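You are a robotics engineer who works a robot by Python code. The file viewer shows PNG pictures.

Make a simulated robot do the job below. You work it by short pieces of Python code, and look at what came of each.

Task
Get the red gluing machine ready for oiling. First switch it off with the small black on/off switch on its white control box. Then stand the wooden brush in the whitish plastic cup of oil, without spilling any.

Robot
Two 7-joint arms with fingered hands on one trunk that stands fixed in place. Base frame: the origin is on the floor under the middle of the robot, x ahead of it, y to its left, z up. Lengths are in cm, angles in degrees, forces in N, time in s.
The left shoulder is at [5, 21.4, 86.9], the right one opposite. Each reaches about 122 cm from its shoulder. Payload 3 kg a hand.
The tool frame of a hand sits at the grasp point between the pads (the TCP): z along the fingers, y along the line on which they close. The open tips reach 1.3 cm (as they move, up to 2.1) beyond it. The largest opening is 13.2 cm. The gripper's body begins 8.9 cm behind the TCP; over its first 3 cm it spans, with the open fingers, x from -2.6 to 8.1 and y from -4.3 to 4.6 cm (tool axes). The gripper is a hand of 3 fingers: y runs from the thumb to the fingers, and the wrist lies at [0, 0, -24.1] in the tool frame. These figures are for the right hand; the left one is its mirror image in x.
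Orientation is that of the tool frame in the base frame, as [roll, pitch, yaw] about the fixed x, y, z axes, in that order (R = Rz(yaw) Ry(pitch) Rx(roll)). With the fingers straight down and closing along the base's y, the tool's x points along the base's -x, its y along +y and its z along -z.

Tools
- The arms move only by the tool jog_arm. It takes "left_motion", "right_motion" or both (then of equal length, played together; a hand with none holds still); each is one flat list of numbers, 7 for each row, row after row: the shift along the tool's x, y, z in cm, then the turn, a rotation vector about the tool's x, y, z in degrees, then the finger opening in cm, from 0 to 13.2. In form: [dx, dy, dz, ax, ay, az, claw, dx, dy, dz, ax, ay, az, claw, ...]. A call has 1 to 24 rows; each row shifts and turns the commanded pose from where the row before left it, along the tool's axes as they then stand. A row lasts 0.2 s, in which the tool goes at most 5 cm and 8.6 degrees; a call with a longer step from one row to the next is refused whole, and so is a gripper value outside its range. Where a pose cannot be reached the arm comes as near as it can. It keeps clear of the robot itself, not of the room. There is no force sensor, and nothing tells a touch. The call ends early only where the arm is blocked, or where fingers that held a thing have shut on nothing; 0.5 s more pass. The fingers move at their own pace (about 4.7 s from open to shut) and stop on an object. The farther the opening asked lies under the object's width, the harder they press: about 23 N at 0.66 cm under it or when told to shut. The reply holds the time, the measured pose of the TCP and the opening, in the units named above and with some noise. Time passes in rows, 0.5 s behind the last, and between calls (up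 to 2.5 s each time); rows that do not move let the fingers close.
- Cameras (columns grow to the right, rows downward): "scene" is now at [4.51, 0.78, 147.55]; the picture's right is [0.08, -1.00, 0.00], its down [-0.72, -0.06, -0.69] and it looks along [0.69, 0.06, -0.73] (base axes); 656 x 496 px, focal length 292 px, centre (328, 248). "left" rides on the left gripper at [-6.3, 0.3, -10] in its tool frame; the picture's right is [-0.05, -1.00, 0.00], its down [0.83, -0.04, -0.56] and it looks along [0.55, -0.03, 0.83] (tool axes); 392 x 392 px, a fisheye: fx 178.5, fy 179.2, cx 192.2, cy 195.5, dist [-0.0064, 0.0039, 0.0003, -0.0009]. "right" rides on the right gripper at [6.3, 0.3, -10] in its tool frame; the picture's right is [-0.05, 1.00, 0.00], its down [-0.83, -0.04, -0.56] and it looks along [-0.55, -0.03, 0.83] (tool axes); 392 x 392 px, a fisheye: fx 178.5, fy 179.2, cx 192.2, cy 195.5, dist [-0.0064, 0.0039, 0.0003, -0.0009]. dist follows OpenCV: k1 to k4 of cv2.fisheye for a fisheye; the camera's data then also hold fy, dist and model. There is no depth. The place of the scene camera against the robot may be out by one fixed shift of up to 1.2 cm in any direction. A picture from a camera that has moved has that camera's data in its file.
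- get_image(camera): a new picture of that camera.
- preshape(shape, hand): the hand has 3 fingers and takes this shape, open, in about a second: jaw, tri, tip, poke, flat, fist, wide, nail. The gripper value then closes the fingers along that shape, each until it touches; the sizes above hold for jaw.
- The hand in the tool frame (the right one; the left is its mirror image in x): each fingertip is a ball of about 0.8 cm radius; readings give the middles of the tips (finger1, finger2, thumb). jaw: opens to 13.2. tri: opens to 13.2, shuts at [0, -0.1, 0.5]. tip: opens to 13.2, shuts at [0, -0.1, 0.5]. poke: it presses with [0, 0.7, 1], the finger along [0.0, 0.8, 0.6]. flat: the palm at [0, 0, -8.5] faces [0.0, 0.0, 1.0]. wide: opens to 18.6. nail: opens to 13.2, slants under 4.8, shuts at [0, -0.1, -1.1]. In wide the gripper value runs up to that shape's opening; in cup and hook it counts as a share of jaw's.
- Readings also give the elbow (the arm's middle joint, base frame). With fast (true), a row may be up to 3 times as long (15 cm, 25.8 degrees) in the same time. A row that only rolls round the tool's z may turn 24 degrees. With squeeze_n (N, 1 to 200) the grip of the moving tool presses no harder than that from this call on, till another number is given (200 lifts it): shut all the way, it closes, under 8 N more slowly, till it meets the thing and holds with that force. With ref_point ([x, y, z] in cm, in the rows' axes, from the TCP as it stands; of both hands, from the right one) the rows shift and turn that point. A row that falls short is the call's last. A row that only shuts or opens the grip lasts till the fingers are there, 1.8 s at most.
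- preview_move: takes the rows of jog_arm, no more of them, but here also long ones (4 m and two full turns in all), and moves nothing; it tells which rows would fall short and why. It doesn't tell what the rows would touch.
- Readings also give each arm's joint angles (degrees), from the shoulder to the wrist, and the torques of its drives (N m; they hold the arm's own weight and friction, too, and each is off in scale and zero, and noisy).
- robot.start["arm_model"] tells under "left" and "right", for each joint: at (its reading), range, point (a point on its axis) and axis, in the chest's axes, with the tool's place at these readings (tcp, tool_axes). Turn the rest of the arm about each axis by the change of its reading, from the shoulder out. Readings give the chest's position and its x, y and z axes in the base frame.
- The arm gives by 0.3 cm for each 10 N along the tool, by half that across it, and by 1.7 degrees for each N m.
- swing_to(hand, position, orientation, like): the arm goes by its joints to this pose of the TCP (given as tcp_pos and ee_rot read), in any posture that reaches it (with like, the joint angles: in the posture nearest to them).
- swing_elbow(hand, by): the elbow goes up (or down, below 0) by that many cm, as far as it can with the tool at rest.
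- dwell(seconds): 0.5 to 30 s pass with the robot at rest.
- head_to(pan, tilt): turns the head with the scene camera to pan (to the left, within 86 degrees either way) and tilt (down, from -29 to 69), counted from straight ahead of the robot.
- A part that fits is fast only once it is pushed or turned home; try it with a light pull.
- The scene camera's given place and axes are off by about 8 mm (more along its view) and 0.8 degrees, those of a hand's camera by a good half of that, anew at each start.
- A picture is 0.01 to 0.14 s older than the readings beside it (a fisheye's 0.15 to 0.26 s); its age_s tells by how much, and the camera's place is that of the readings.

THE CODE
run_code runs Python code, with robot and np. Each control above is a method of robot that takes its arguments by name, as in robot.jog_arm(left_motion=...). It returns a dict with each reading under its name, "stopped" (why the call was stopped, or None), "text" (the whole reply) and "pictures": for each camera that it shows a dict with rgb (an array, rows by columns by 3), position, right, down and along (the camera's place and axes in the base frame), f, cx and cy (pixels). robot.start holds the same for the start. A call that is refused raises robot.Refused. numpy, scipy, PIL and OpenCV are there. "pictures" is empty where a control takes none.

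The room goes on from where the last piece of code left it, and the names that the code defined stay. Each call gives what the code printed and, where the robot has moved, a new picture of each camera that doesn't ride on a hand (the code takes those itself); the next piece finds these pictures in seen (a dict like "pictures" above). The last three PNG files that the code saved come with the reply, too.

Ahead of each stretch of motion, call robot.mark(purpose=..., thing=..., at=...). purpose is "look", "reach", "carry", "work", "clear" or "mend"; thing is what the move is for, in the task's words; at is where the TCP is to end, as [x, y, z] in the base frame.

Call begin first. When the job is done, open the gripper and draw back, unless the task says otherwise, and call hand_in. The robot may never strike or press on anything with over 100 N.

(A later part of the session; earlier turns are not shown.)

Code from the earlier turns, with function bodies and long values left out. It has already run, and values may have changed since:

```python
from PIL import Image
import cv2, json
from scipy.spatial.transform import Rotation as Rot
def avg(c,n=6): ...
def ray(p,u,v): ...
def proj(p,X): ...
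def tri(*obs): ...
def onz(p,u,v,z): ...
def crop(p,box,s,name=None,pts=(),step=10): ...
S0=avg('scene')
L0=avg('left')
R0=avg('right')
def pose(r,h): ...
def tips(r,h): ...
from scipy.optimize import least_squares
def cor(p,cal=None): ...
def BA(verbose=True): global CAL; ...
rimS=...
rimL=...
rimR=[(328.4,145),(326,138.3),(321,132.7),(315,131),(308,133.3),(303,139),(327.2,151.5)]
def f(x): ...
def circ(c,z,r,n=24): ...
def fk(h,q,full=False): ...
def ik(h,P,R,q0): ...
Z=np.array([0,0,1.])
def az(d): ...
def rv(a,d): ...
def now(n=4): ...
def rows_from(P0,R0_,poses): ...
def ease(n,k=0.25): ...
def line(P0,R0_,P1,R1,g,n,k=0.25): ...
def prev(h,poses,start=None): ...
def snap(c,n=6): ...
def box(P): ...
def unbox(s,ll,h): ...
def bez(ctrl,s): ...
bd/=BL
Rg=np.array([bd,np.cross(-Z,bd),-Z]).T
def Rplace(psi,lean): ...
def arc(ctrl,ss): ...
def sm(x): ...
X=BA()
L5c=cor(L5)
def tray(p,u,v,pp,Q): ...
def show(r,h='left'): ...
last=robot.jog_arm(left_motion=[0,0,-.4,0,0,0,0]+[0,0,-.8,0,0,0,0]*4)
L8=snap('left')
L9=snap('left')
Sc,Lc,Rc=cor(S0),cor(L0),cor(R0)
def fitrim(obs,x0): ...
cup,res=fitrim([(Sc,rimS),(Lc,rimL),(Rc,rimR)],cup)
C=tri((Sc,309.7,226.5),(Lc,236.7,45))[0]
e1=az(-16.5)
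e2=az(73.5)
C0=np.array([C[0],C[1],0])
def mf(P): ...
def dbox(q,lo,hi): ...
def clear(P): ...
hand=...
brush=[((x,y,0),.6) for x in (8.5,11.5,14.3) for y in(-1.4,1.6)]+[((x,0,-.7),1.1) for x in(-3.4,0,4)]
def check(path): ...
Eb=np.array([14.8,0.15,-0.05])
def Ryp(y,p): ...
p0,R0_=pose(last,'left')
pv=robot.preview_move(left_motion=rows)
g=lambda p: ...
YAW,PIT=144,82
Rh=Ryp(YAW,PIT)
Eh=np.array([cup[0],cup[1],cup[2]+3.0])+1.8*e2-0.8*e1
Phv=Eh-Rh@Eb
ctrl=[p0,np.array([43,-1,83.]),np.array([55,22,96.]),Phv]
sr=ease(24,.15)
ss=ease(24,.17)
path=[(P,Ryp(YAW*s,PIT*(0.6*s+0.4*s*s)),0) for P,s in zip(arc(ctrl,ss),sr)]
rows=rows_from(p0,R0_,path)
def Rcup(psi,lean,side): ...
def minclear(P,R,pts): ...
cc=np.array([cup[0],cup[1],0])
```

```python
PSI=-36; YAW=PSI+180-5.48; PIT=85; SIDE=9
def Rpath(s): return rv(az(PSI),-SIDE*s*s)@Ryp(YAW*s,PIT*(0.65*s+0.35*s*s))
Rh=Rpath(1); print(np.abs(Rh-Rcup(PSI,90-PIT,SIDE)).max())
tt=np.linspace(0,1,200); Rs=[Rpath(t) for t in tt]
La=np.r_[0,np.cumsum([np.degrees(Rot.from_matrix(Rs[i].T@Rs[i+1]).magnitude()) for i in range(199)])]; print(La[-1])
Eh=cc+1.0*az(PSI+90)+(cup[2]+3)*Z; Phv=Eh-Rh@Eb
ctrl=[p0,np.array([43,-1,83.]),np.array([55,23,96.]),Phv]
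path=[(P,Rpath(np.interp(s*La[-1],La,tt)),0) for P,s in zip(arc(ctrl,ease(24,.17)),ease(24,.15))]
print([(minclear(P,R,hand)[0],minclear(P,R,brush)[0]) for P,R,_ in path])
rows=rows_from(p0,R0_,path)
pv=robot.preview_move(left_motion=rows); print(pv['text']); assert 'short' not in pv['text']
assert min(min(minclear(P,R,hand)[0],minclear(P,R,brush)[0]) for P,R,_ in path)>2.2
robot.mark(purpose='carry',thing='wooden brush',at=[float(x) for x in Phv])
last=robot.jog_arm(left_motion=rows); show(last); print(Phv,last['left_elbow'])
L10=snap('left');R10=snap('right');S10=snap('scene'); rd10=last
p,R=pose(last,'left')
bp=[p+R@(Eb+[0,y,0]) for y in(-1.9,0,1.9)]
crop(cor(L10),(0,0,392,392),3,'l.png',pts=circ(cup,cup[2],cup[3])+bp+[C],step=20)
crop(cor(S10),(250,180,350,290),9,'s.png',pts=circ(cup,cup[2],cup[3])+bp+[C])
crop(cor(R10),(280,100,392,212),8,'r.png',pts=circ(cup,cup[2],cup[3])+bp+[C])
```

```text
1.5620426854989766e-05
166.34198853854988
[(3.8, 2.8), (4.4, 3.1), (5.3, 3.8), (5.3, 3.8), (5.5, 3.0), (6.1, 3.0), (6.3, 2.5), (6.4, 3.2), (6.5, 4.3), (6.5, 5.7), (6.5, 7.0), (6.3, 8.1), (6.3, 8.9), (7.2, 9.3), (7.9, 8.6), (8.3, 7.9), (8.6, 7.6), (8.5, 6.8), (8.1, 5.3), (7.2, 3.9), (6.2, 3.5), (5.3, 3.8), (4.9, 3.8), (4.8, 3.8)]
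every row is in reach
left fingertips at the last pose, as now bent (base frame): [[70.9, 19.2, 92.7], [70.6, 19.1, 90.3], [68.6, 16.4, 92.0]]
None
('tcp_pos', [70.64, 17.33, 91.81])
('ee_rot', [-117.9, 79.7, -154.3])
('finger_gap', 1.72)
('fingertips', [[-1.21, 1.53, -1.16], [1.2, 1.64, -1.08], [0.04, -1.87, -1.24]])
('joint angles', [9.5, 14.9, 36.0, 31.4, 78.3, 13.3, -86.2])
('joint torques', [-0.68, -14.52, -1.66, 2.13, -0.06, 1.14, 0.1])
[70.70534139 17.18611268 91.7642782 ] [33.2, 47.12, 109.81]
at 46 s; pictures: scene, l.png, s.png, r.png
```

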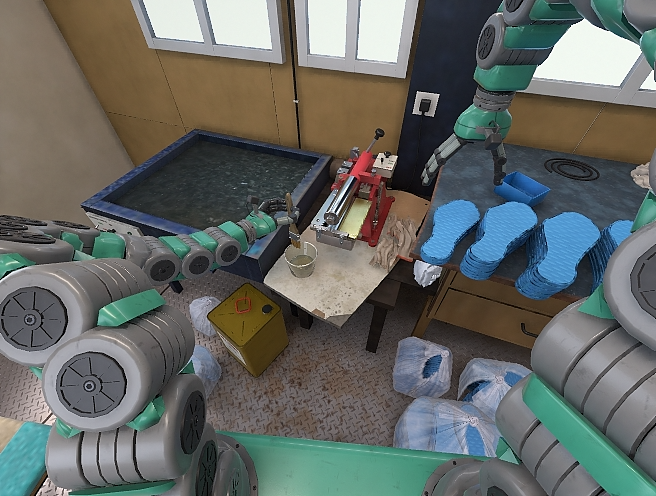

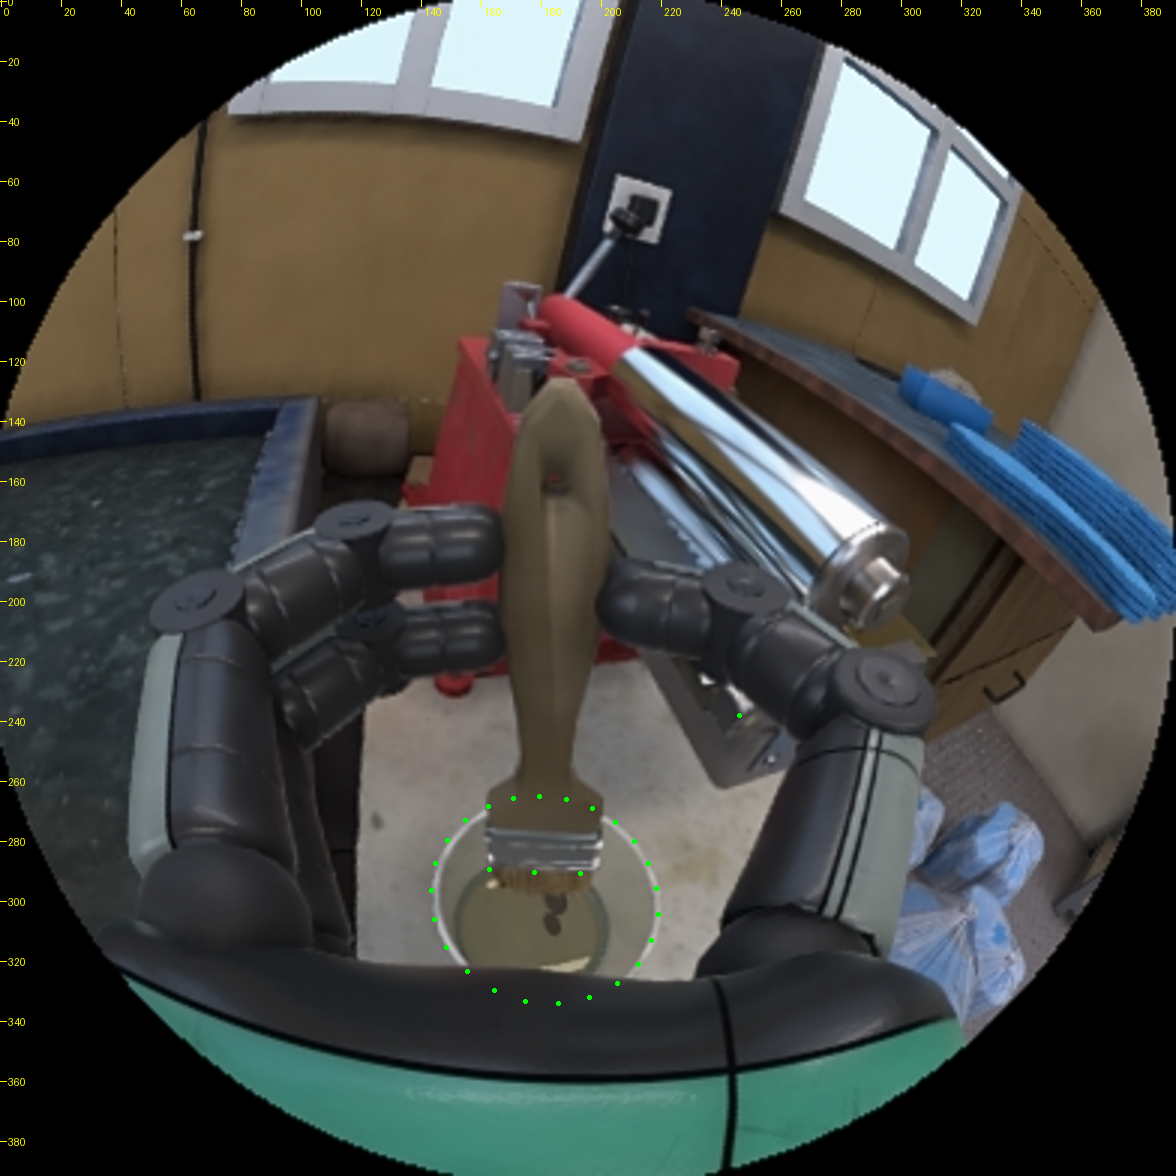

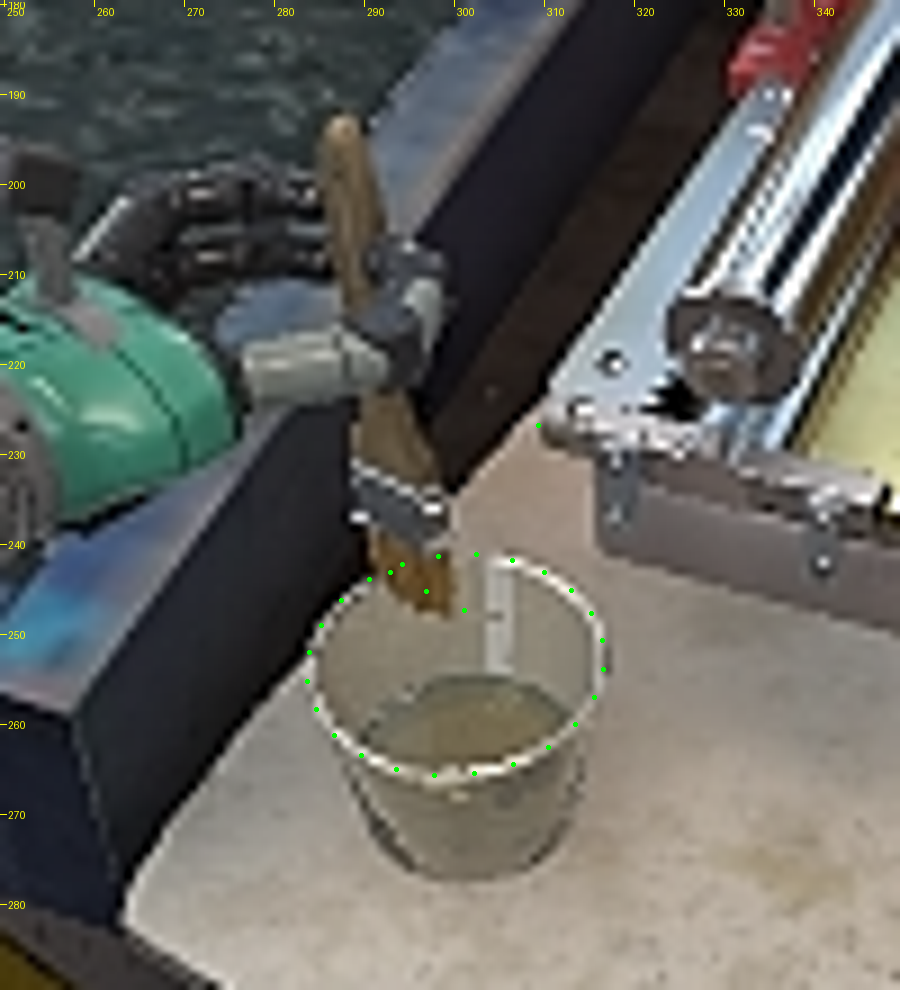

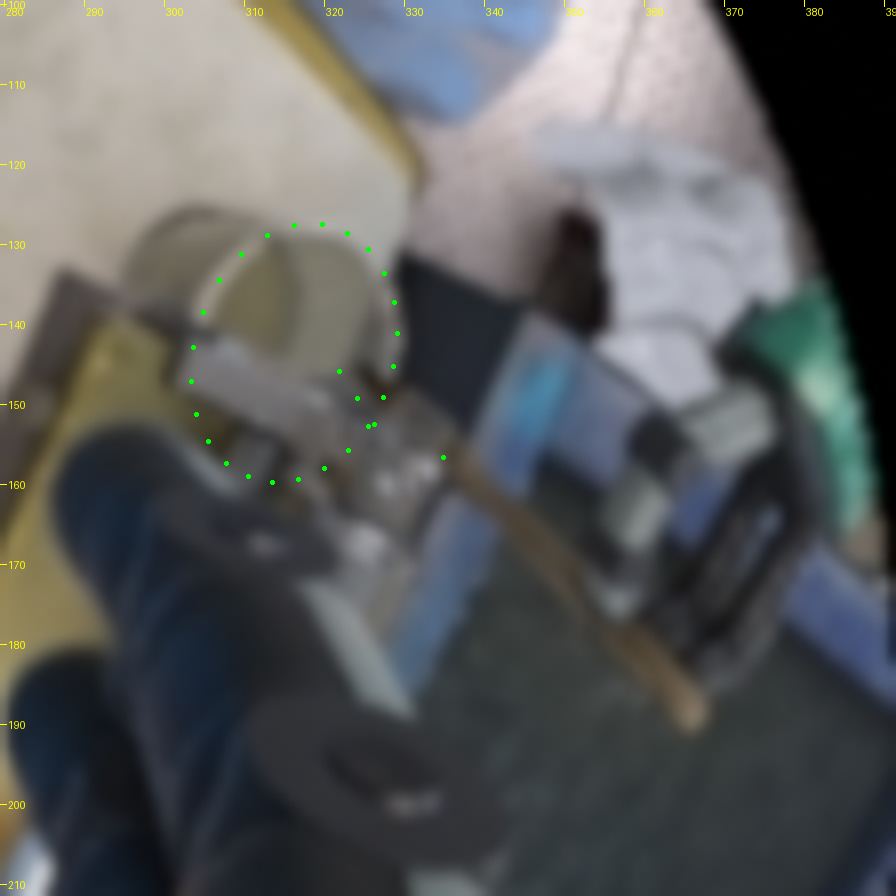

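```python
L10c,S10c,R10c=cor(L10),cor(S10),cor(R10)
p,R=pose(rd10,'left')
def atx(u,v,x):
    o,d=tray(L10c,u,v,p,R); return (o+d*(x-o[0])/d[0]).round(2)
print('end',atx(181.5,296.5,14.75),'tri',R.T@(tri((L10c,181.5,296.5),(S10c,295.5,245.5))[0]-p))
print('ferr',atx(181.5,282.5,10.25))
t=tri((L10c,185,125.3),(S10c,287.5,192.7),(R10c,366.3,190)); print('handle tip',R.T@(t[0]-p),t[1])
print('thumb knuckle',atx(294,227,-.9),atx(311,230,-.6),'distal',atx(247,195,-.85))
t=tri((Sc,316,240.5),(Lc,239.5,52.5),(L10c,241,262.5)); print('tray',t,mf(t[0]))
t=tri((Sc,309.7,226.5),(Lc,236.7,45),(L10c,247,240)); print('corner',t,mf(t[0]))
rimL10=[(144.3,297),(146.7,285),(152,276.3),(159,270),(204,273),(212,281.5),(217.3,292),(218.3,304),(214,317.5),(208,324.5),(146.3,310),(152,319.5)]
cup2,res=fitrim([(Sc,rimS),(Lc,rimL),(L10c,rimL10),(L10c,rimL10)],cup); print(cup2,res)
oil,res=fitrim([(Lc,[(195.3,54),(209,41.3),(224.5,54),(199,45.5),(220,45.5),(199,63)]),(Sc,[(303,254.3),(296,256),(310,256.5),(290.5,260.5)]),(L10c,[(151,308),(202.5,309),(156,296),(197,296),(200,318),(155,318)])],cup); print('oil',oil)
for v,ul,ur in [(257,168,196),(247,166.7,197.5),(232,166.3,198),(222,166.7,197),(216,174,191),(208,176,189.3)]:
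    A_=onz(L5c,ul,v,66.6);B_=onz(L5c,ur,v,66.6); print(v,round(float((X['bristle']-(A_+B_)/2)@bd),2),np.linalg.norm(A_-B_).round(2))
crop(L10c,(130,200,320,340),5,'l.png',pts=circ(cup2,cup2[2],cup2[3])+circ(oil,oil[2],oil[3]))
```

```text
end [14.75 -0.35 -0.96] tri [14.04515888 -0.38616312 -1.16892687]
ferr [10.25 -0.35 -1.36]
handle tip [-4.25225357 -0.26742915 -0.52604297] [0.11, 0.06, 0.13]
thumb knuckle [-0.9  -5.78 -4.8 ] [-0.6  -7.11 -4.78] distal [-0.85 -4.   -2.06]
tray (array([66.07,  9.81, 82.18]), [0.05, 0.13, 0.14]) [-2.28712776e-02 -1.89451231e+00  8.21800000e+01]
corner (array([66.54, 11.63, 87.28]), [0.18, 0.11, 0.13]) [-8.91339296e-02 -1.59731837e-02  8.72800000e+01]
[67.75382984 15.40625505 74.21184031  5.34743874] [ 0.03  0.15  0.04 -0.06 -0.01  0.04 -0.01 -0.04 -0.08 -0.02  0.19  0.14
 -0.09 -0.03  0.02  0.02  0.03 -0.06 -0.1   0.06  0.06 -0.05  0.04  0.
 -0.05 -0.08 -0.07 -0.02  0.06  0.09  0.01 -0.01 -0.06 -0.03 -0.04  0.
  0.02 -0.08 -0.07 -0.02  0.06  0.09  0.01 -0.01 -0.06 -0.03 -0.04  0.
  0.02]
oil [66.95212187 16.58505608 75.62594705  3.41131329]
257 0.41 3.87
247 2.6 3.99
232 5.39 3.77
222 7.0 3.42
216 7.89 1.86
208 9.0 1.4
at 46 s; pictures: l.png
```

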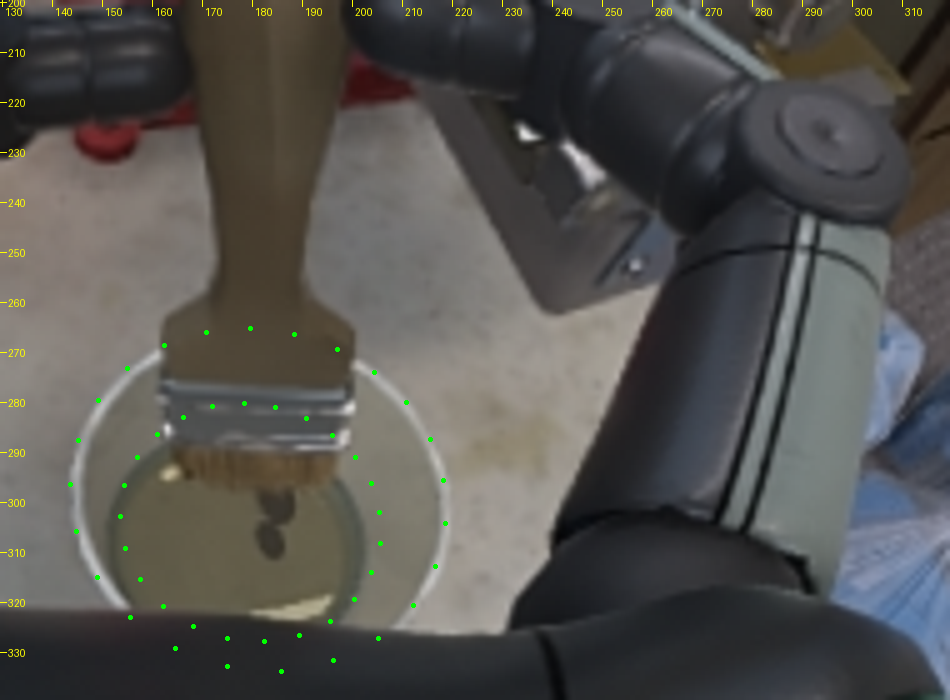

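```python
cup=cup2; cc=np.array([cup[0],cup[1],0])
Eb=np.array([14.7,-0.35,-0.75])
hand[1]=((0,-4,-2.1),1.1); hand[2]=((0,-5.85,-4.7),1.3); hand[3]=((0,-4.6,-7),1.2)
def wid(t): return np.interp(t,[0,6.8,7.9,9,12,14.5,19],[3.95,3.8,1.9,1.45,1.8,2.25,1.2])
bpts=np.array([Eb+[-t,sy*wid(t)/2,sz*.55] for t in np.linspace(0,12,61) for sy in(-1,0,1) for sz in(-1,1)])
def wall(P,R):
    W=P+bpts@R.T; rr=np.linalg.norm(W[:,:2]-cup[:2],axis=1); m=W[:,2]<cup[2]+.1
    d=(3.75+(W[:,2]-66)/8.2*1.45)-rr
    return (round(float(d[m].min()),2) if m.any() else None),round(float(W[:,2].min()),2)
for psi,lean,side,al,lt in [(-22,20,9,.8,.9),(-22,21,9,.8,.9),(-22,22,9,.6,.9),(-22,22,7,.5,1.2),(-18,21,7,.6,1.2),(-15,21,6,.6,1.2)]:
    Rf=Rcup(psi,lean,side); Pf=cc+lt*az(psi+90)+al*az(psi)+66.8*Z-Rf@Eb
    print((psi,lean,side,al,lt),Pf.round(1),wall(Pf,Rf),minclear(Pf,Rf,hand))
p0,R0_=pose(last,'left'); E0=p0+R0_@Eb
psi,lean,side,al,lt=(-22,21,8,.6,1.1)
Ef=cc+lt*az(psi+90)+al*az(psi)+66.8*Z
n=20; t=np.arange(1,n+1)/n
path=[]
for x in t:
    sz=sm(x/.9); s2=sm((x-.4)/.6)
    Rr=Rcup(PSI+(psi-PSI)*s2,5+(lean-5)*s2,9+(side-9)*s2)
    E=E0+(Ef-E0)*sz
    path.append((E-Rr@Eb,Rr,0))
for P,Rr,_ in path: print(P.round(1),wall(P,Rr),minclear(P,Rr,hand))
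rows=rows_from(p0,R0_,path)
pv=robot.preview_move(left_motion=rows); print(pv['text'])
```

```text
(-22, 20, 9, 0.8, 0.9) [75.1 16.1 80.1] (-0.3, 66.31) (2.0, 'plate')
(-22, 21, 9, 0.8, 0.9) [75.3 16.  80. ] (-0.38, 66.3) (2.0, 'plate')
(-22, 22, 9, 0.6, 0.9) [75.3 15.9 79.9] (-0.32, 66.29) (2.0, 'plate')
(-22, 22, 7, 0.5, 1.2) [75.2 15.8 80. ] (-0.31, 66.35) (1.8, 'tray')
(-18, 21, 7, 0.6, 1.2) [75.  16.4 80.1] (-0.3, 66.36) (2.0, 'plate')
(-15, 21, 6, 0.6, 1.2) [74.9 16.6 80.1] (-0.21, 66.4) (1.8, 'tray')
[70.7 17.3 91.7] (None, 77.01) (4.7, 'plate')
[70.7 17.3 91.4] (None, 76.74) (4.5, 'plate')
[70.7 17.3 91. ] (None, 76.32) (4.2, 'plate')
[70.8 17.3 90.5] (None, 75.76) (3.8, 'plate')
[70.9 17.3 89.8] (None, 75.1) (3.4, 'plate')
[71.  17.2 89. ] (None, 74.34) (3.0, 'plate')
[71.1 17.2 88.2] (2.17, 73.52) (2.7, 'plate')
[71.2 17.2 87.4] (2.0, 72.66) (2.6, 'plate')
[71.3 17.2 86.5] (1.82, 71.77) (2.6, 'plate')
[71.6 17.1 85.6] (1.64, 70.88) (2.4, 'plate')
[71.9 16.9 84.6] (1.46, 70.01) (2.0, 'plate')
[72.4 16.7 83.7] (1.22, 69.18) (1.5, 'plate')
[72.8 16.6 82.9] (0.93, 68.41) (1.2, 'plate')
[73.3 16.4 82.1] (0.61, 67.73) (1.2, 'plate')
[73.7 16.3 81.4] (0.34, 67.16) (1.4, 'plate')
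[74.2 16.2 80.8] (0.1, 66.72) (1.7, 'plate')
[74.6 16.1 80.4] (-0.09, 66.44) (1.9, 'plate')
[74.8 16.  80.2] (-0.22, 66.34) (2.0, 'plate')
[75.  16.  80.1] (-0.28, 66.33) (2.0, 'plate')
[75.1 16.  80.1] (-0.31, 66.33) (2.0, 'plate')
every row is in reach
left fingertips at the last pose, as now bent (base frame): [[75.2, 17.7, 81.2], [74.3, 17.8, 79.0], [73.4, 14.6, 80.6]]
at 46 s; pictures: scene
```

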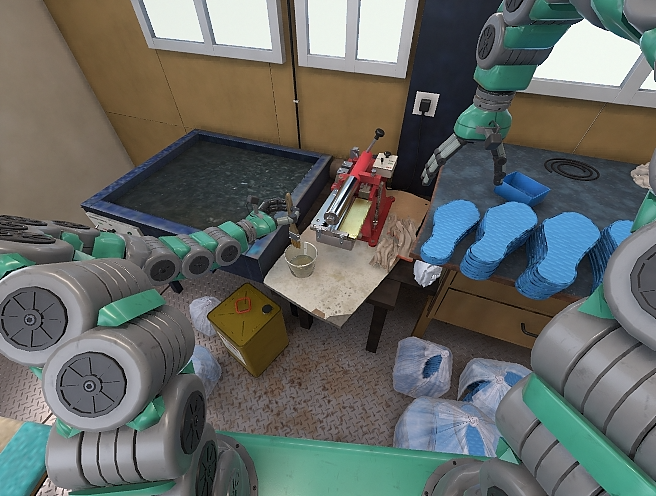

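```python
psi,lean,side,al,lt=(-22,20,8,.1,1.05)
Ef=cc+lt*az(psi+90)+al*az(psi)+66.85*Z
n=21; t=np.arange(1,n+1)/n
path=[]
for x in t:
    sz=sm(x/.85); s2=sm((x-.5)/.5)
    Rr=Rcup(PSI+(psi-PSI)*s2,5+(lean-5)*s2,9+(side-9)*s2)
    E=E0+(Ef-E0)*sz
    path.append((E-Rr@Eb,Rr,0))
ws=[wall(P,Rr) for P,Rr,_ in path]; hs=[minclear(P,Rr,hand)[0] for P,Rr,_ in path]; print(ws[-5:],hs)
assert ws[-1][0]>0.12 and min(hs)>=1.6
rows=rows_from(p0,R0_,path)
pv=robot.preview_move(left_motion=rows); assert 'short' not in pv['text']
Pf,Rf,_=path[-1]
robot.mark(purpose='carry',thing='wooden brush into the cup of oil',at=[float(x) for x in Pf])
last=robot.jog_arm(left_motion=rows); show(last); print(Pf,last['left_elbow'])
L11=snap('left');R11=snap('right');S11=snap('scene'); rd11=last
p,R=pose(last,'left'); print(wall(p,R))
bp=[p+R@(Eb+[0,y,0]) for y in(-1.9,0,1.9)]
crop(cor(L11),(0,0,392,392),3,'l.png',pts=circ(cup,cup[2],cup[3])+bp+[C],step=20)
crop(cor(S11),(250,190,350,290),9,'s.png',pts=circ(cup,cup[2],cup[3])+bp+[C])
crop(cor(R11),(280,110,360,190),10,'r.png',pts=bp)
```

```text
[(0.48, 66.49), (0.35, 66.41), (0.24, 66.4), (0.17, 66.39), (0.14, 66.39)] [4.7, 4.5, 4.2, 3.8, 3.4, 3.0, 2.7, 2.6, 2.6, 2.6, 2.6, 2.6, 2.4, 2.1, 1.9, 1.9, 2.0, 2.0, 2.0, 2.0, 2.0]
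None
('tcp_pos', [74.49, 16.14, 80.0])
('ee_rot', [-158.1, 68.3, 178.4])
('finger_gap', 1.66)
('fingertips', [[-1.21, 1.53, -1.16], [1.22, 1.41, -1.1], [0.04, -1.87, -1.24]])
('joint angles', [0.7, 16.9, 28.9, 31.4, 122.9, 14.8, -109.5])
('joint torques', [-0.12, -11.79, -1.22, 0.83, -0.41, -0.4, 0.01])
[74.39156564 16.26565233 80.22632037] [40.89, 39.79, 109.67]
(0.08, 66.19)
at 50 s; pictures: scene, l.png, s.png, r.png
```

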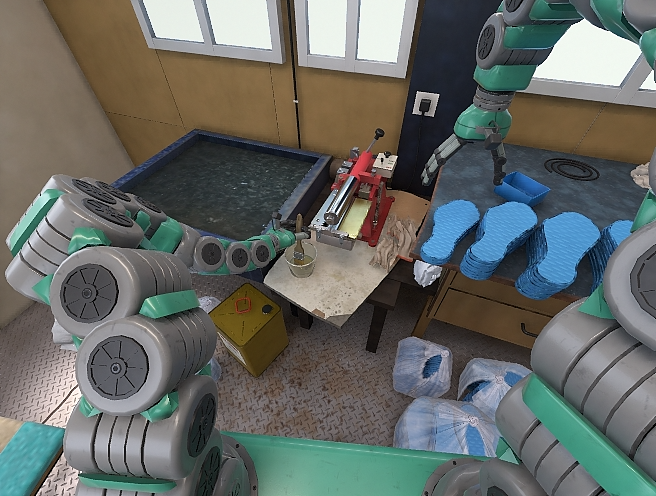

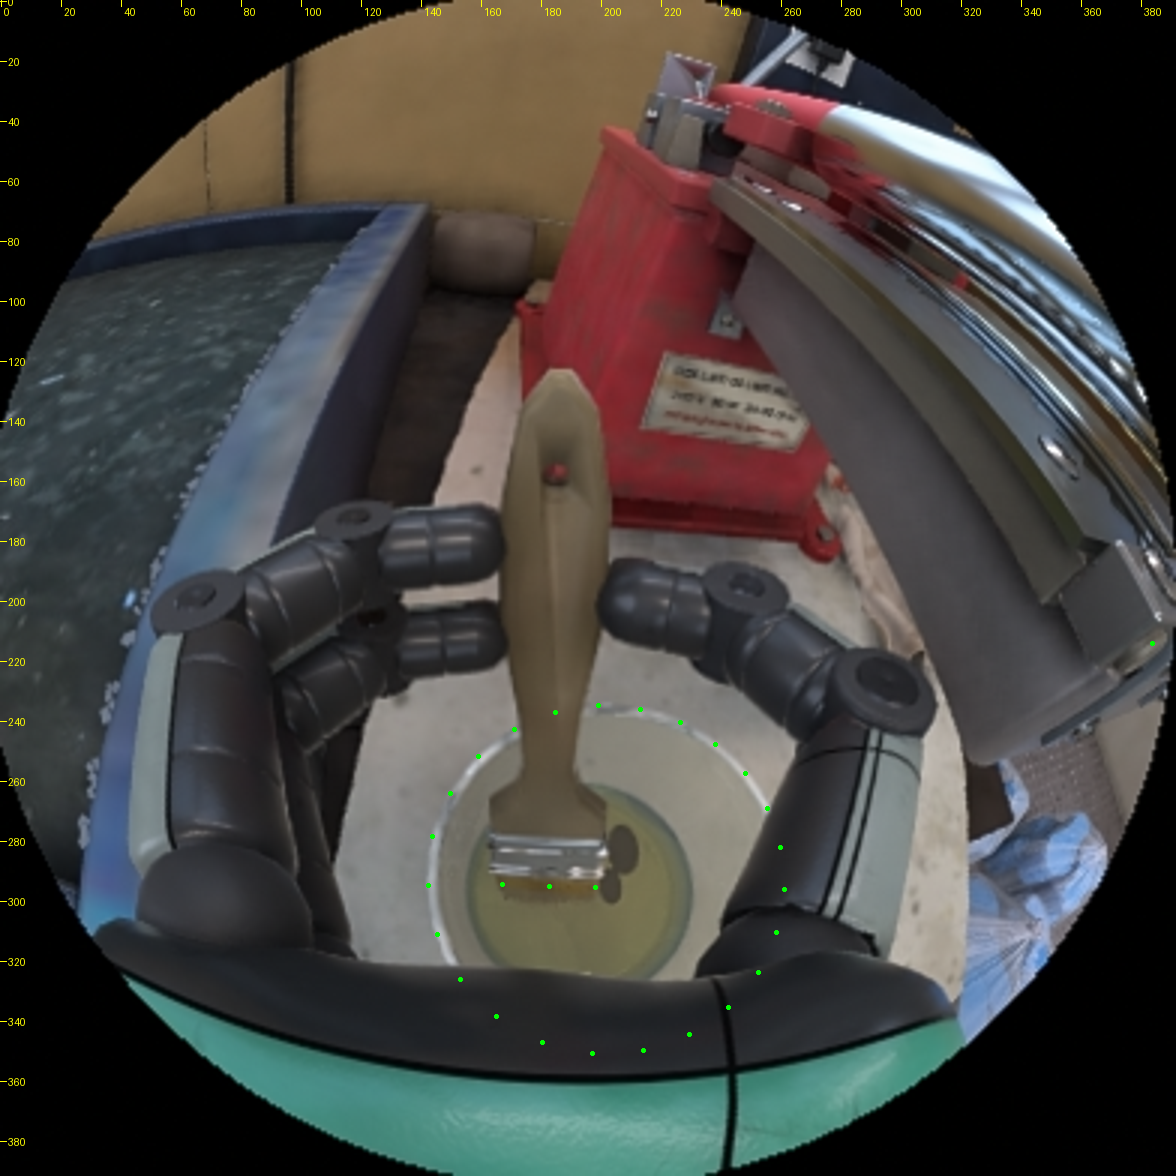

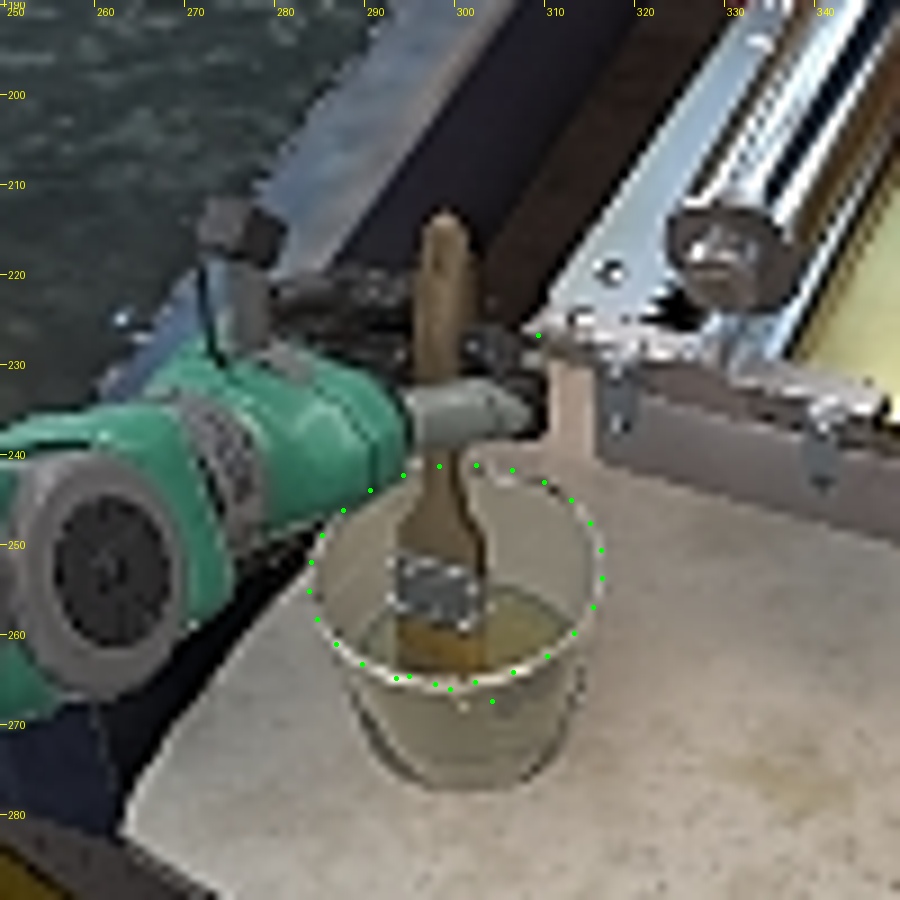

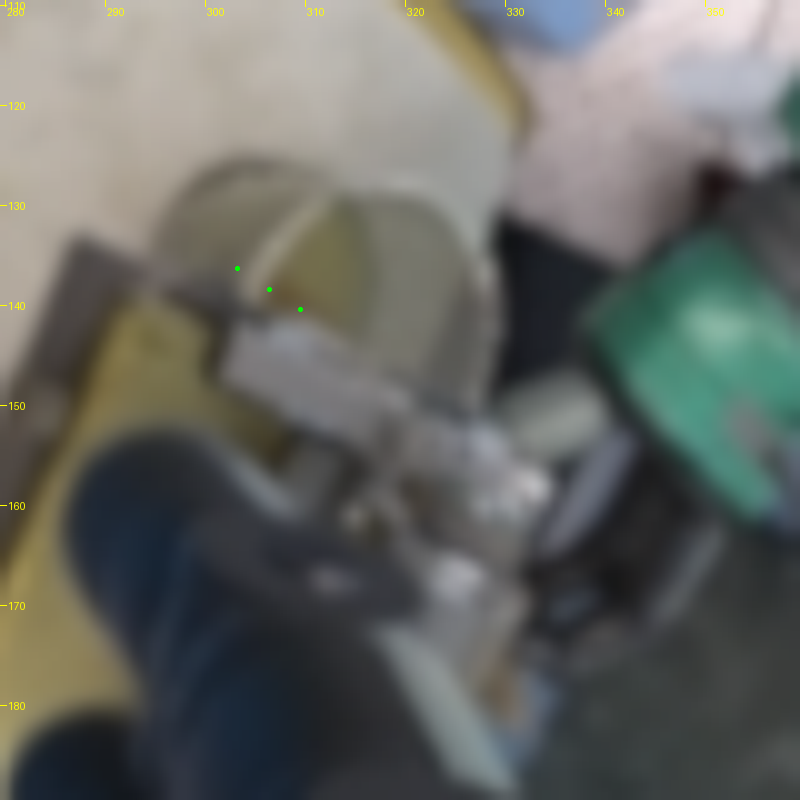

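```python
Pout=np.array([58.,28,95])
robot.mark(purpose='clear',thing='wooden brush',at=Pout.tolist())
last=robot.jog_arm(left_motion=[0,0,0,0,0,0,4.2]); show(last)
L12=snap('left');S12=snap('scene')
crop(cor(L12),(0,0,392,392),3,'l.png',pts=circ(cup,cup[2],cup[3]),step=20)
crop(cor(S12),(250,190,350,290),9,'s.png')
```

```text
None
('tcp_pos', [74.5, 16.16, 80.0])
('ee_rot', [-158.2, 68.4, 178.4])
('finger_gap', 4.06)
('fingertips', [[-1.2, 2.89, -1.08], [1.22, 2.92, -1.09], [0.02, -2.96, -1.13]])
('joint angles', [0.7, 17.0, 28.8, 31.4, 122.8, 14.9, -109.5])
('joint torques', [-0.12, -15.15, -1.55, 1.09, -0.52, 0.57, 0.03])
at 52 s; pictures: scene, l.png, s.png
```

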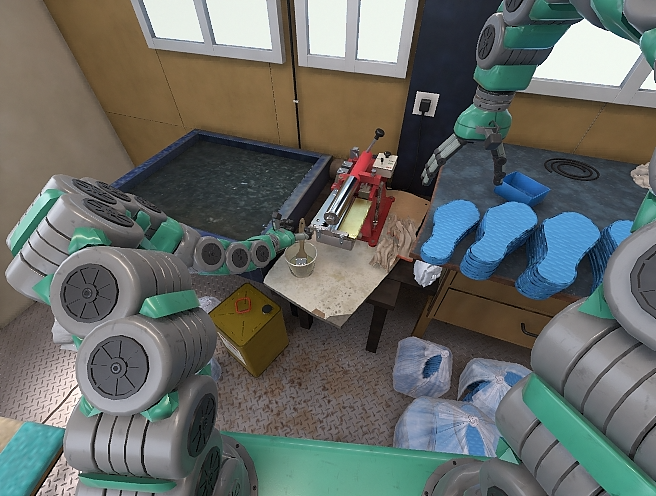

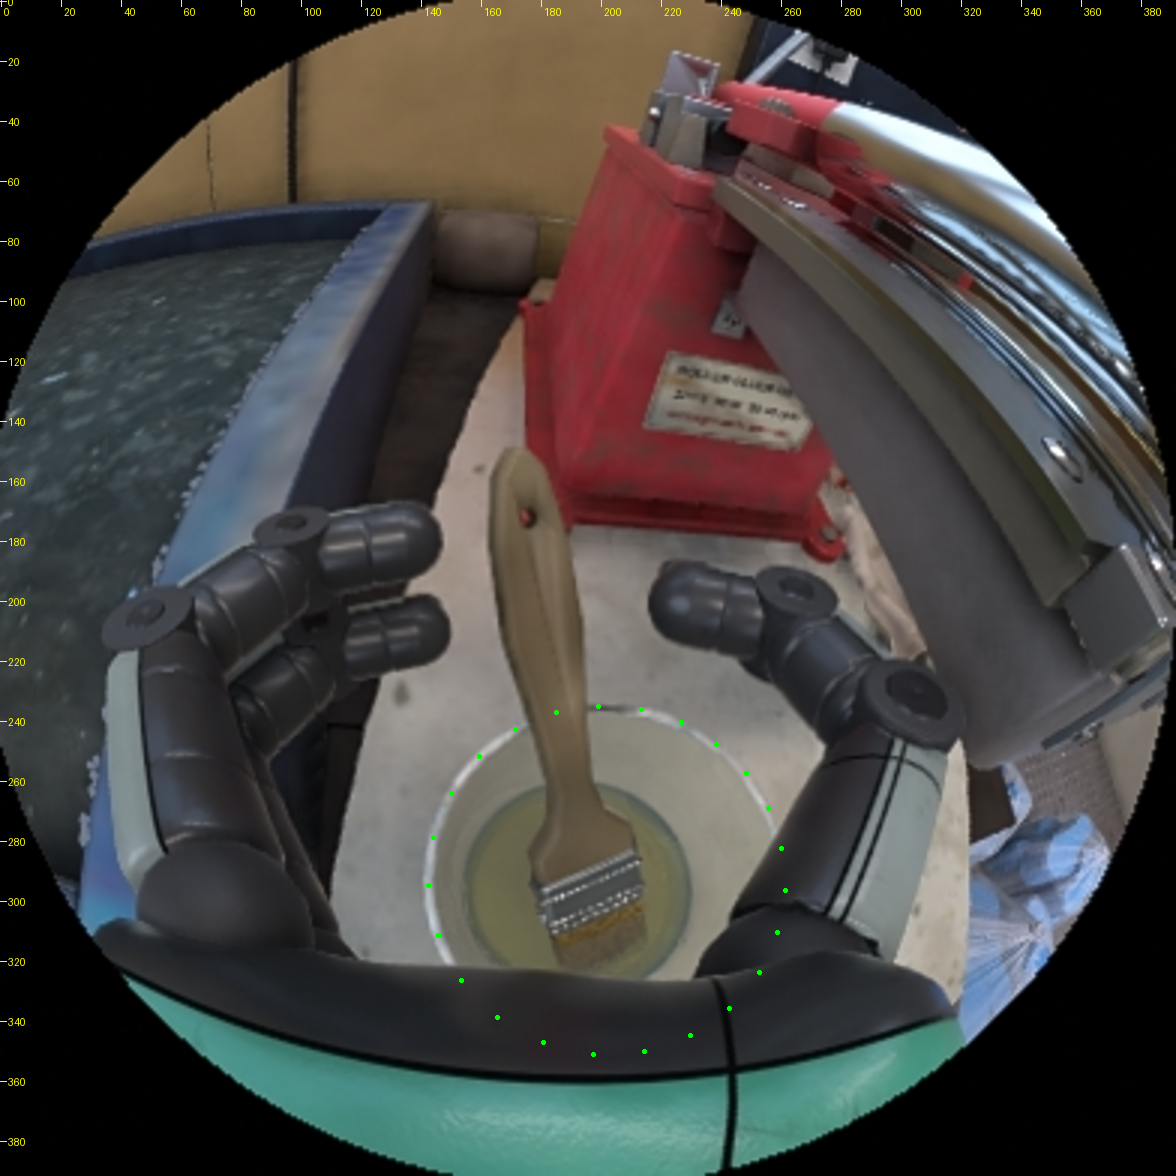

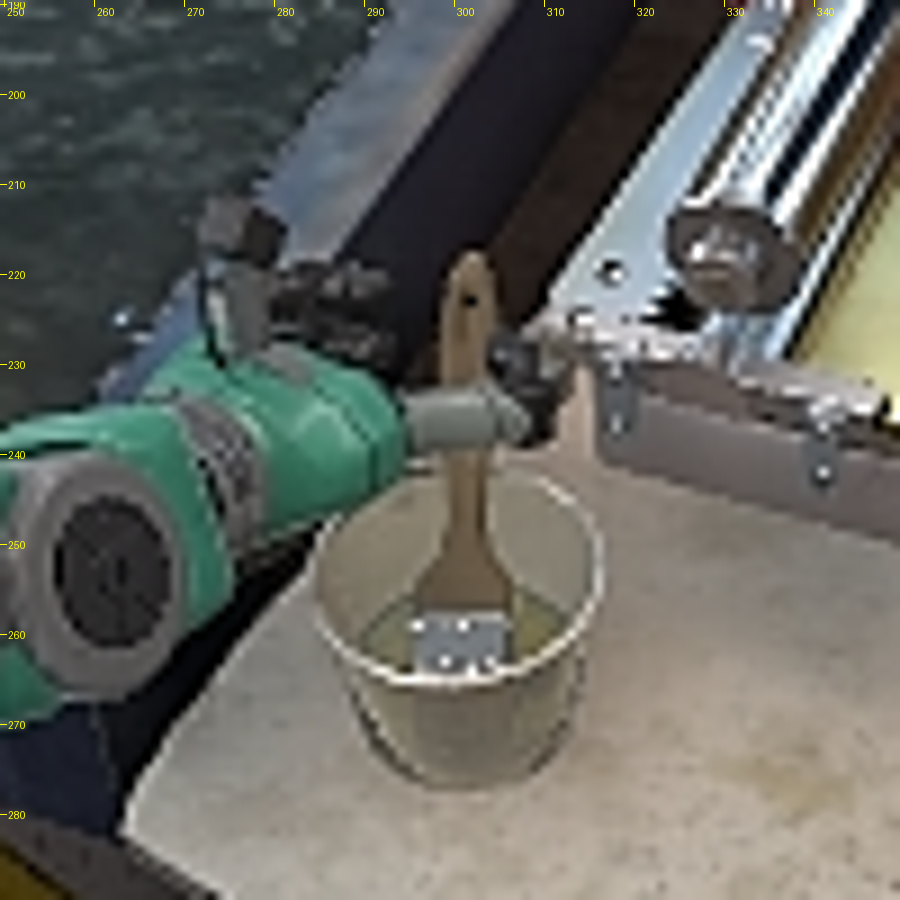

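```python
L12c,S12c=cor(L12),cor(S12)
h_=tri((L12c,175.3,171.5),(S12c,301.7,222.7)); f_=tri((L12c,197.5,297),(S12c,300.5,261.3)); print(h_,f_)
d=h_[0]-f_[0]; print('from vertical',np.degrees(np.arccos(d[2]/np.linalg.norm(d))),np.linalg.norm(d))
hand_s=list(hand)
hand=[((t[0],t[1]+np.sign(t[1])*(1.1 if t[2]>-3 else .6),t[2]),r) if t[2]>-8 else (t,r) for t,r in hand_s]
p0,R0_=pose(last,'left')
Pout=np.array([60.,30,96]); Rout=Rcup(-25,45,0)
ctrl=[p0,p0-8*e1+2.2*e2+0.8*Z,np.array([61,26,86.]),Pout]
ss=ease(14,.35); w=Rot.from_matrix(Rout@R0_.T).as_rotvec()
path=[(P,Rot.from_rotvec(w*sm((s-.2)/.8)).as_matrix()@R0_,4.2 if s<.25 else 9.0) for P,s in zip(arc(ctrl,ss),ss)]
hs=[minclear(P,R,hand) for P,R,_ in path]; print(hs)
rows=rows_from(p0,R0_,path)
pv=robot.preview_move(left_motion=rows); print(pv['text']); assert 'short' not in pv['text']
assert min(h[0] for h in hs)>1.0
robot.mark(purpose='clear',thing='wooden brush',at=Pout.tolist())
last=robot.jog_arm(left_motion=rows); show(last)
L13=snap('left');S13=snap('scene');R13=snap('right')
crop(cor(L13),(0,0,392,392),3,'l.png',step=20)
im=Image.new('RGB',(1500,1100)); im.paste(crop(S0,(270,115,420,335),5,step=20),(0,0)); im.paste(crop(S13,(270,115,420,335),5,step=20),(750,0)); im.save('s.png')
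crop(R13,(200,100,392,310),5,'r.png',step=20)
```

```text
(array([76.6 , 15.78, 79.44]), [0.04, 0.04]) (array([67.48, 15.5 , 70.3 ]), [0.07, 0.07])
from vertical 44.9507398488721 12.914813200352526
[(1.5, 'tray'), (1.7, 'tray'), (1.9, 'plate'), (2.9, 'plate'), (4.3, 'plate'), (6.2, 'plate'), (8.5, 'plate'), (10.6, 'plate'), (12.8, 'plate'), (14.8, 'plate'), (16.5, 'plate'), (17.6, 'plate'), (18.3, 'plate'), (18.5, 'plate')]
every row is in reach
left fingertips at the last pose, as now bent (base frame): [[61.2, 32.7, 97.6], [59.7, 33.4, 95.9], [57.9, 27.7, 96.8]]
None
('tcp_pos', [59.87, 30.13, 96.09])
('ee_rot', [-179.4, 45.2, 155.6])
('finger_gap', 8.85)
('fingertips', [[-1.14, 5.31, 0.53], [1.22, 5.36, 0.55], [0.07, -5.41, 0.36]])
('joint angles', [20.9, 3.9, 27.1, 32.7, 132.7, -4.7, -116.2])
('joint torques', [-0.67, -11.08, -1.86, -0.65, 0.23, 0.3, 0.06])
at 55 s; pictures: scene, l.png, s.png, r.png
```

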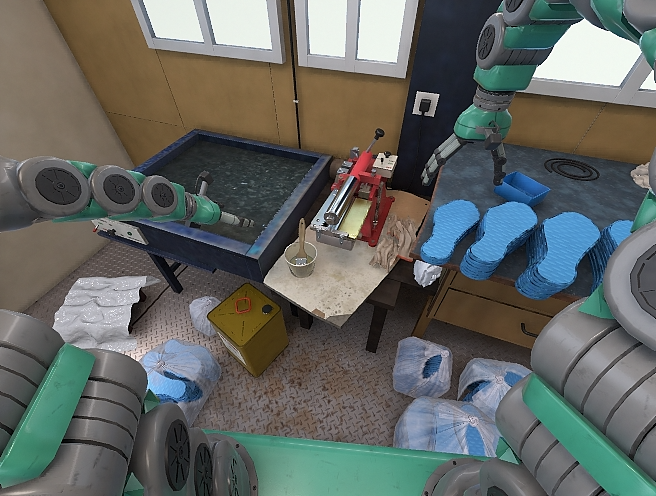

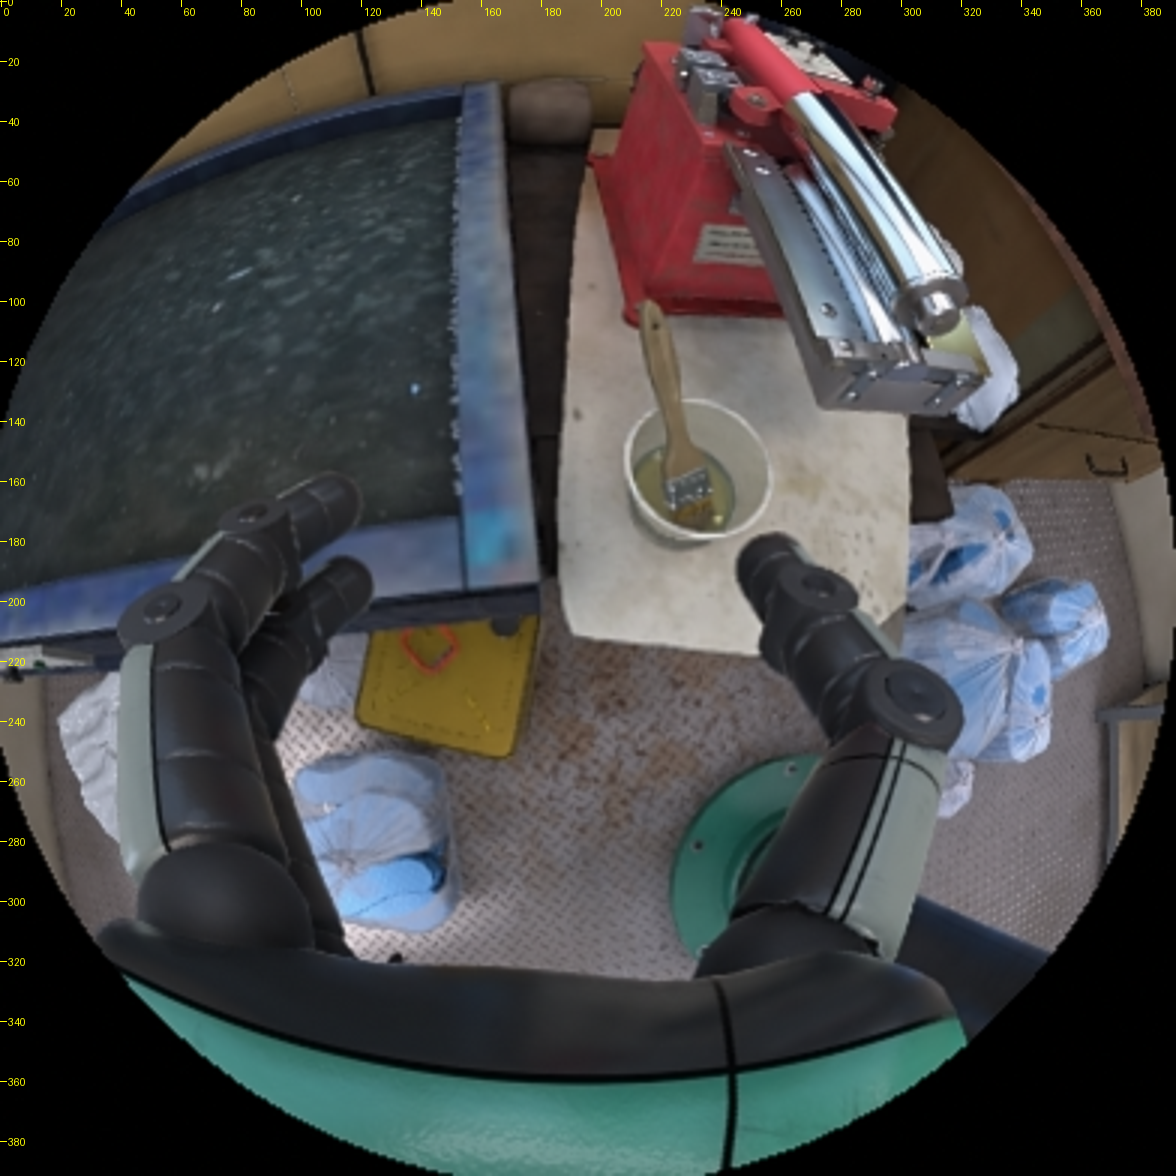

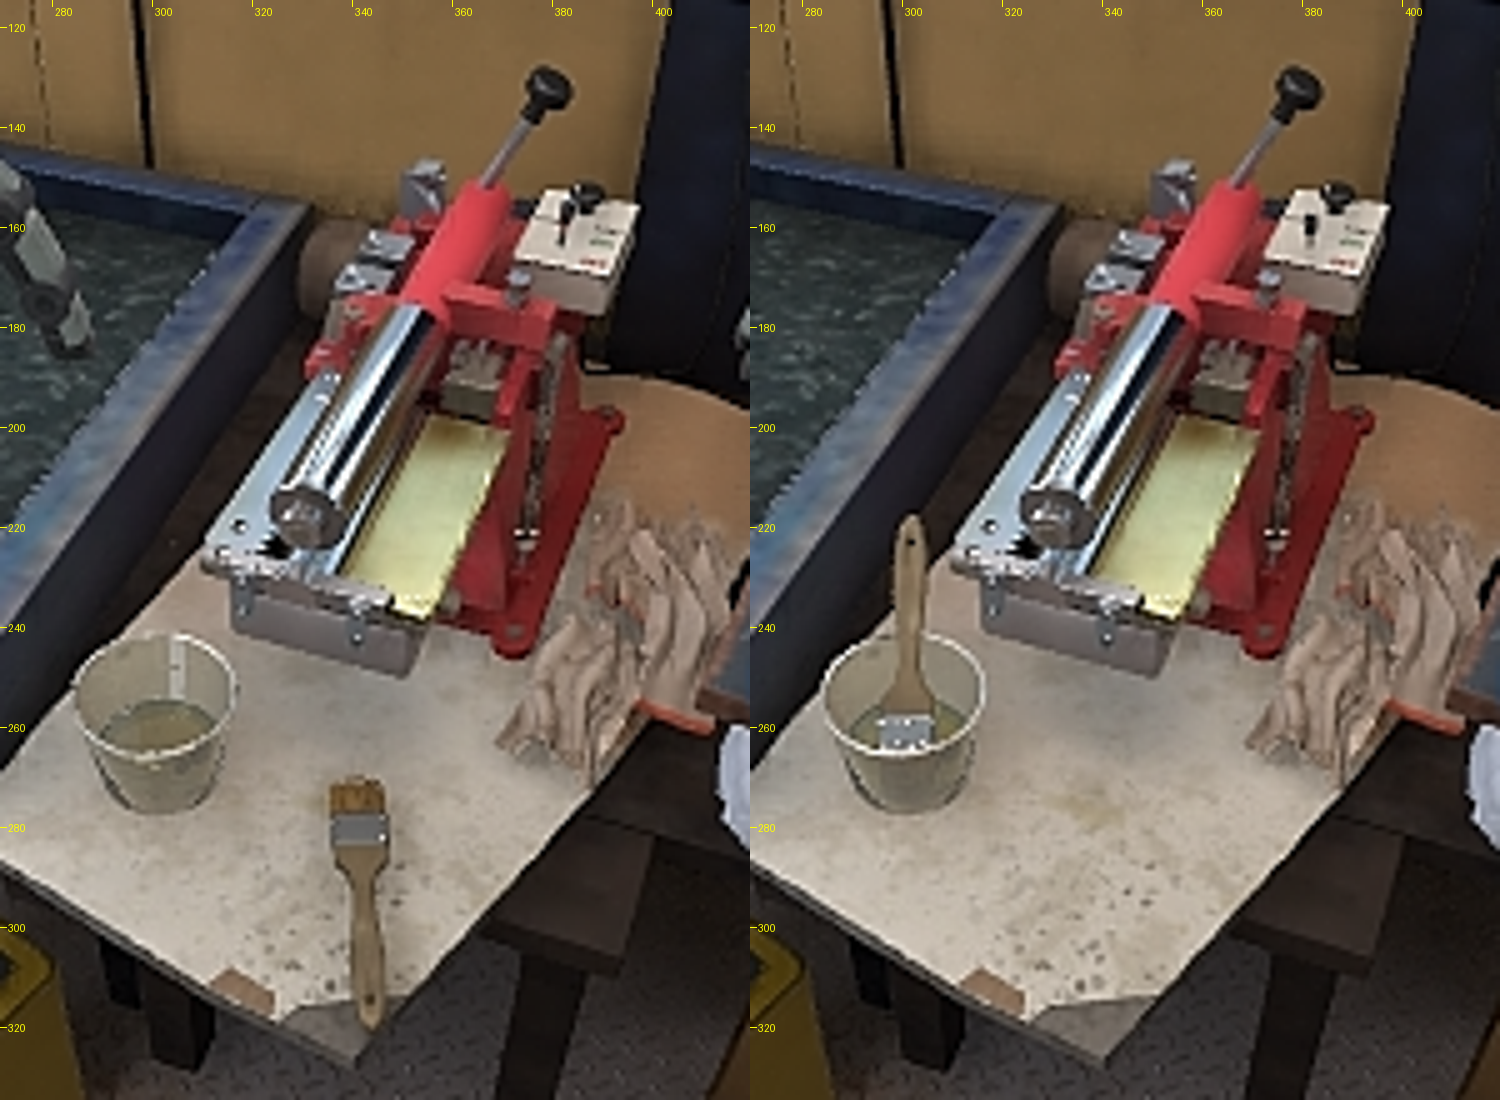

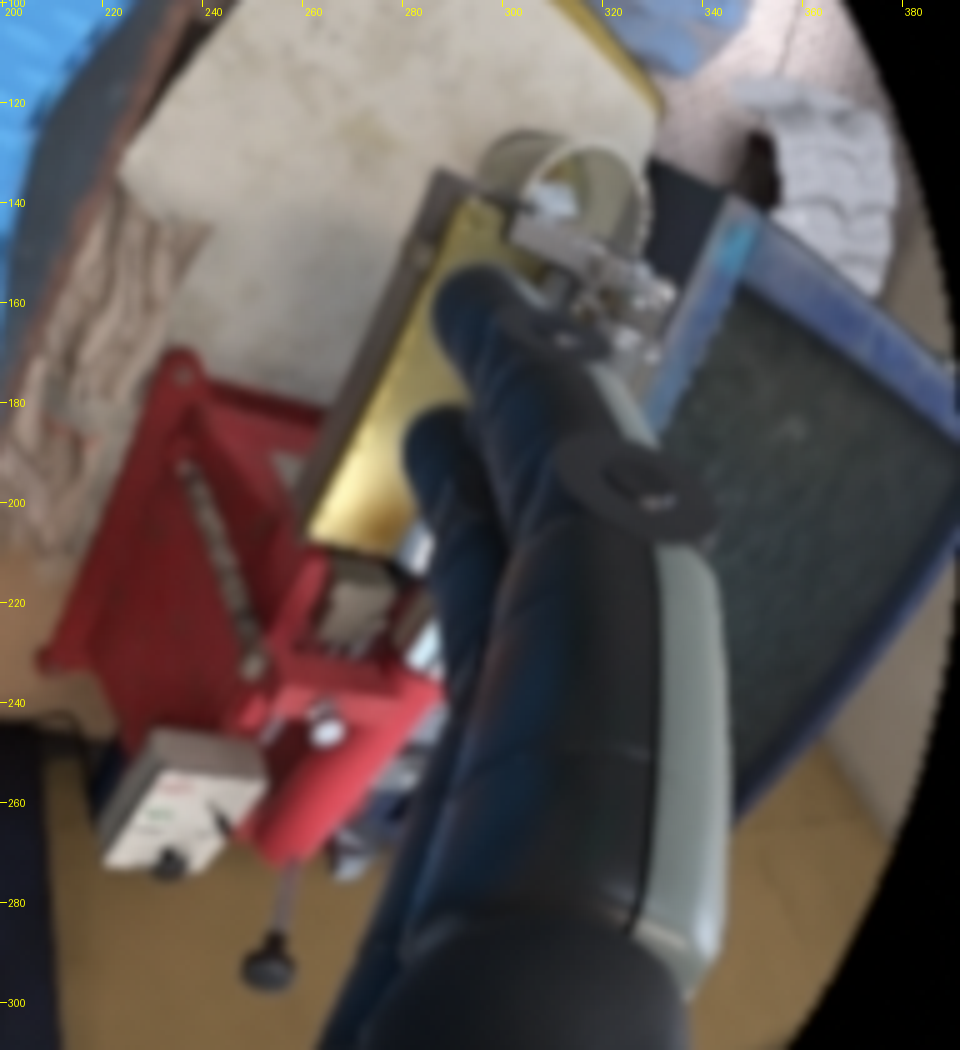

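```python
S14=snap('scene',10); L14=snap('left',10)
def shift(A,B,b):
    g=lambda p: cv2.cvtColor(p['rgb'][b[1]:b[3],b[0]:b[2]],cv2.COLOR_RGB2GRAY).astype(np.float32)
    return np.round(cv2.phaseCorrelate(g(A),g(B))[0],2)
print('brush shift px',shift(L13,L14,(200,92,264,188)),shift(S13,S14,(280,212,320,276)))
print('hole',tri((cor(L14),217.7,107),(cor(S14),301.7,222.7)),h_)
crop(cor(L14),(175,90,285,200),9,'l.png',pts=circ(cup,cup[2],cup[3]))
```

```text
brush shift px [-0.02  0.01] [0. 0.]
hole (array([76.74, 15.76, 79.46]), [0.08, 0.08]) (array([76.6 , 15.78, 79.44]), [0.04, 0.04])
at 55 s; pictures: l.png
```

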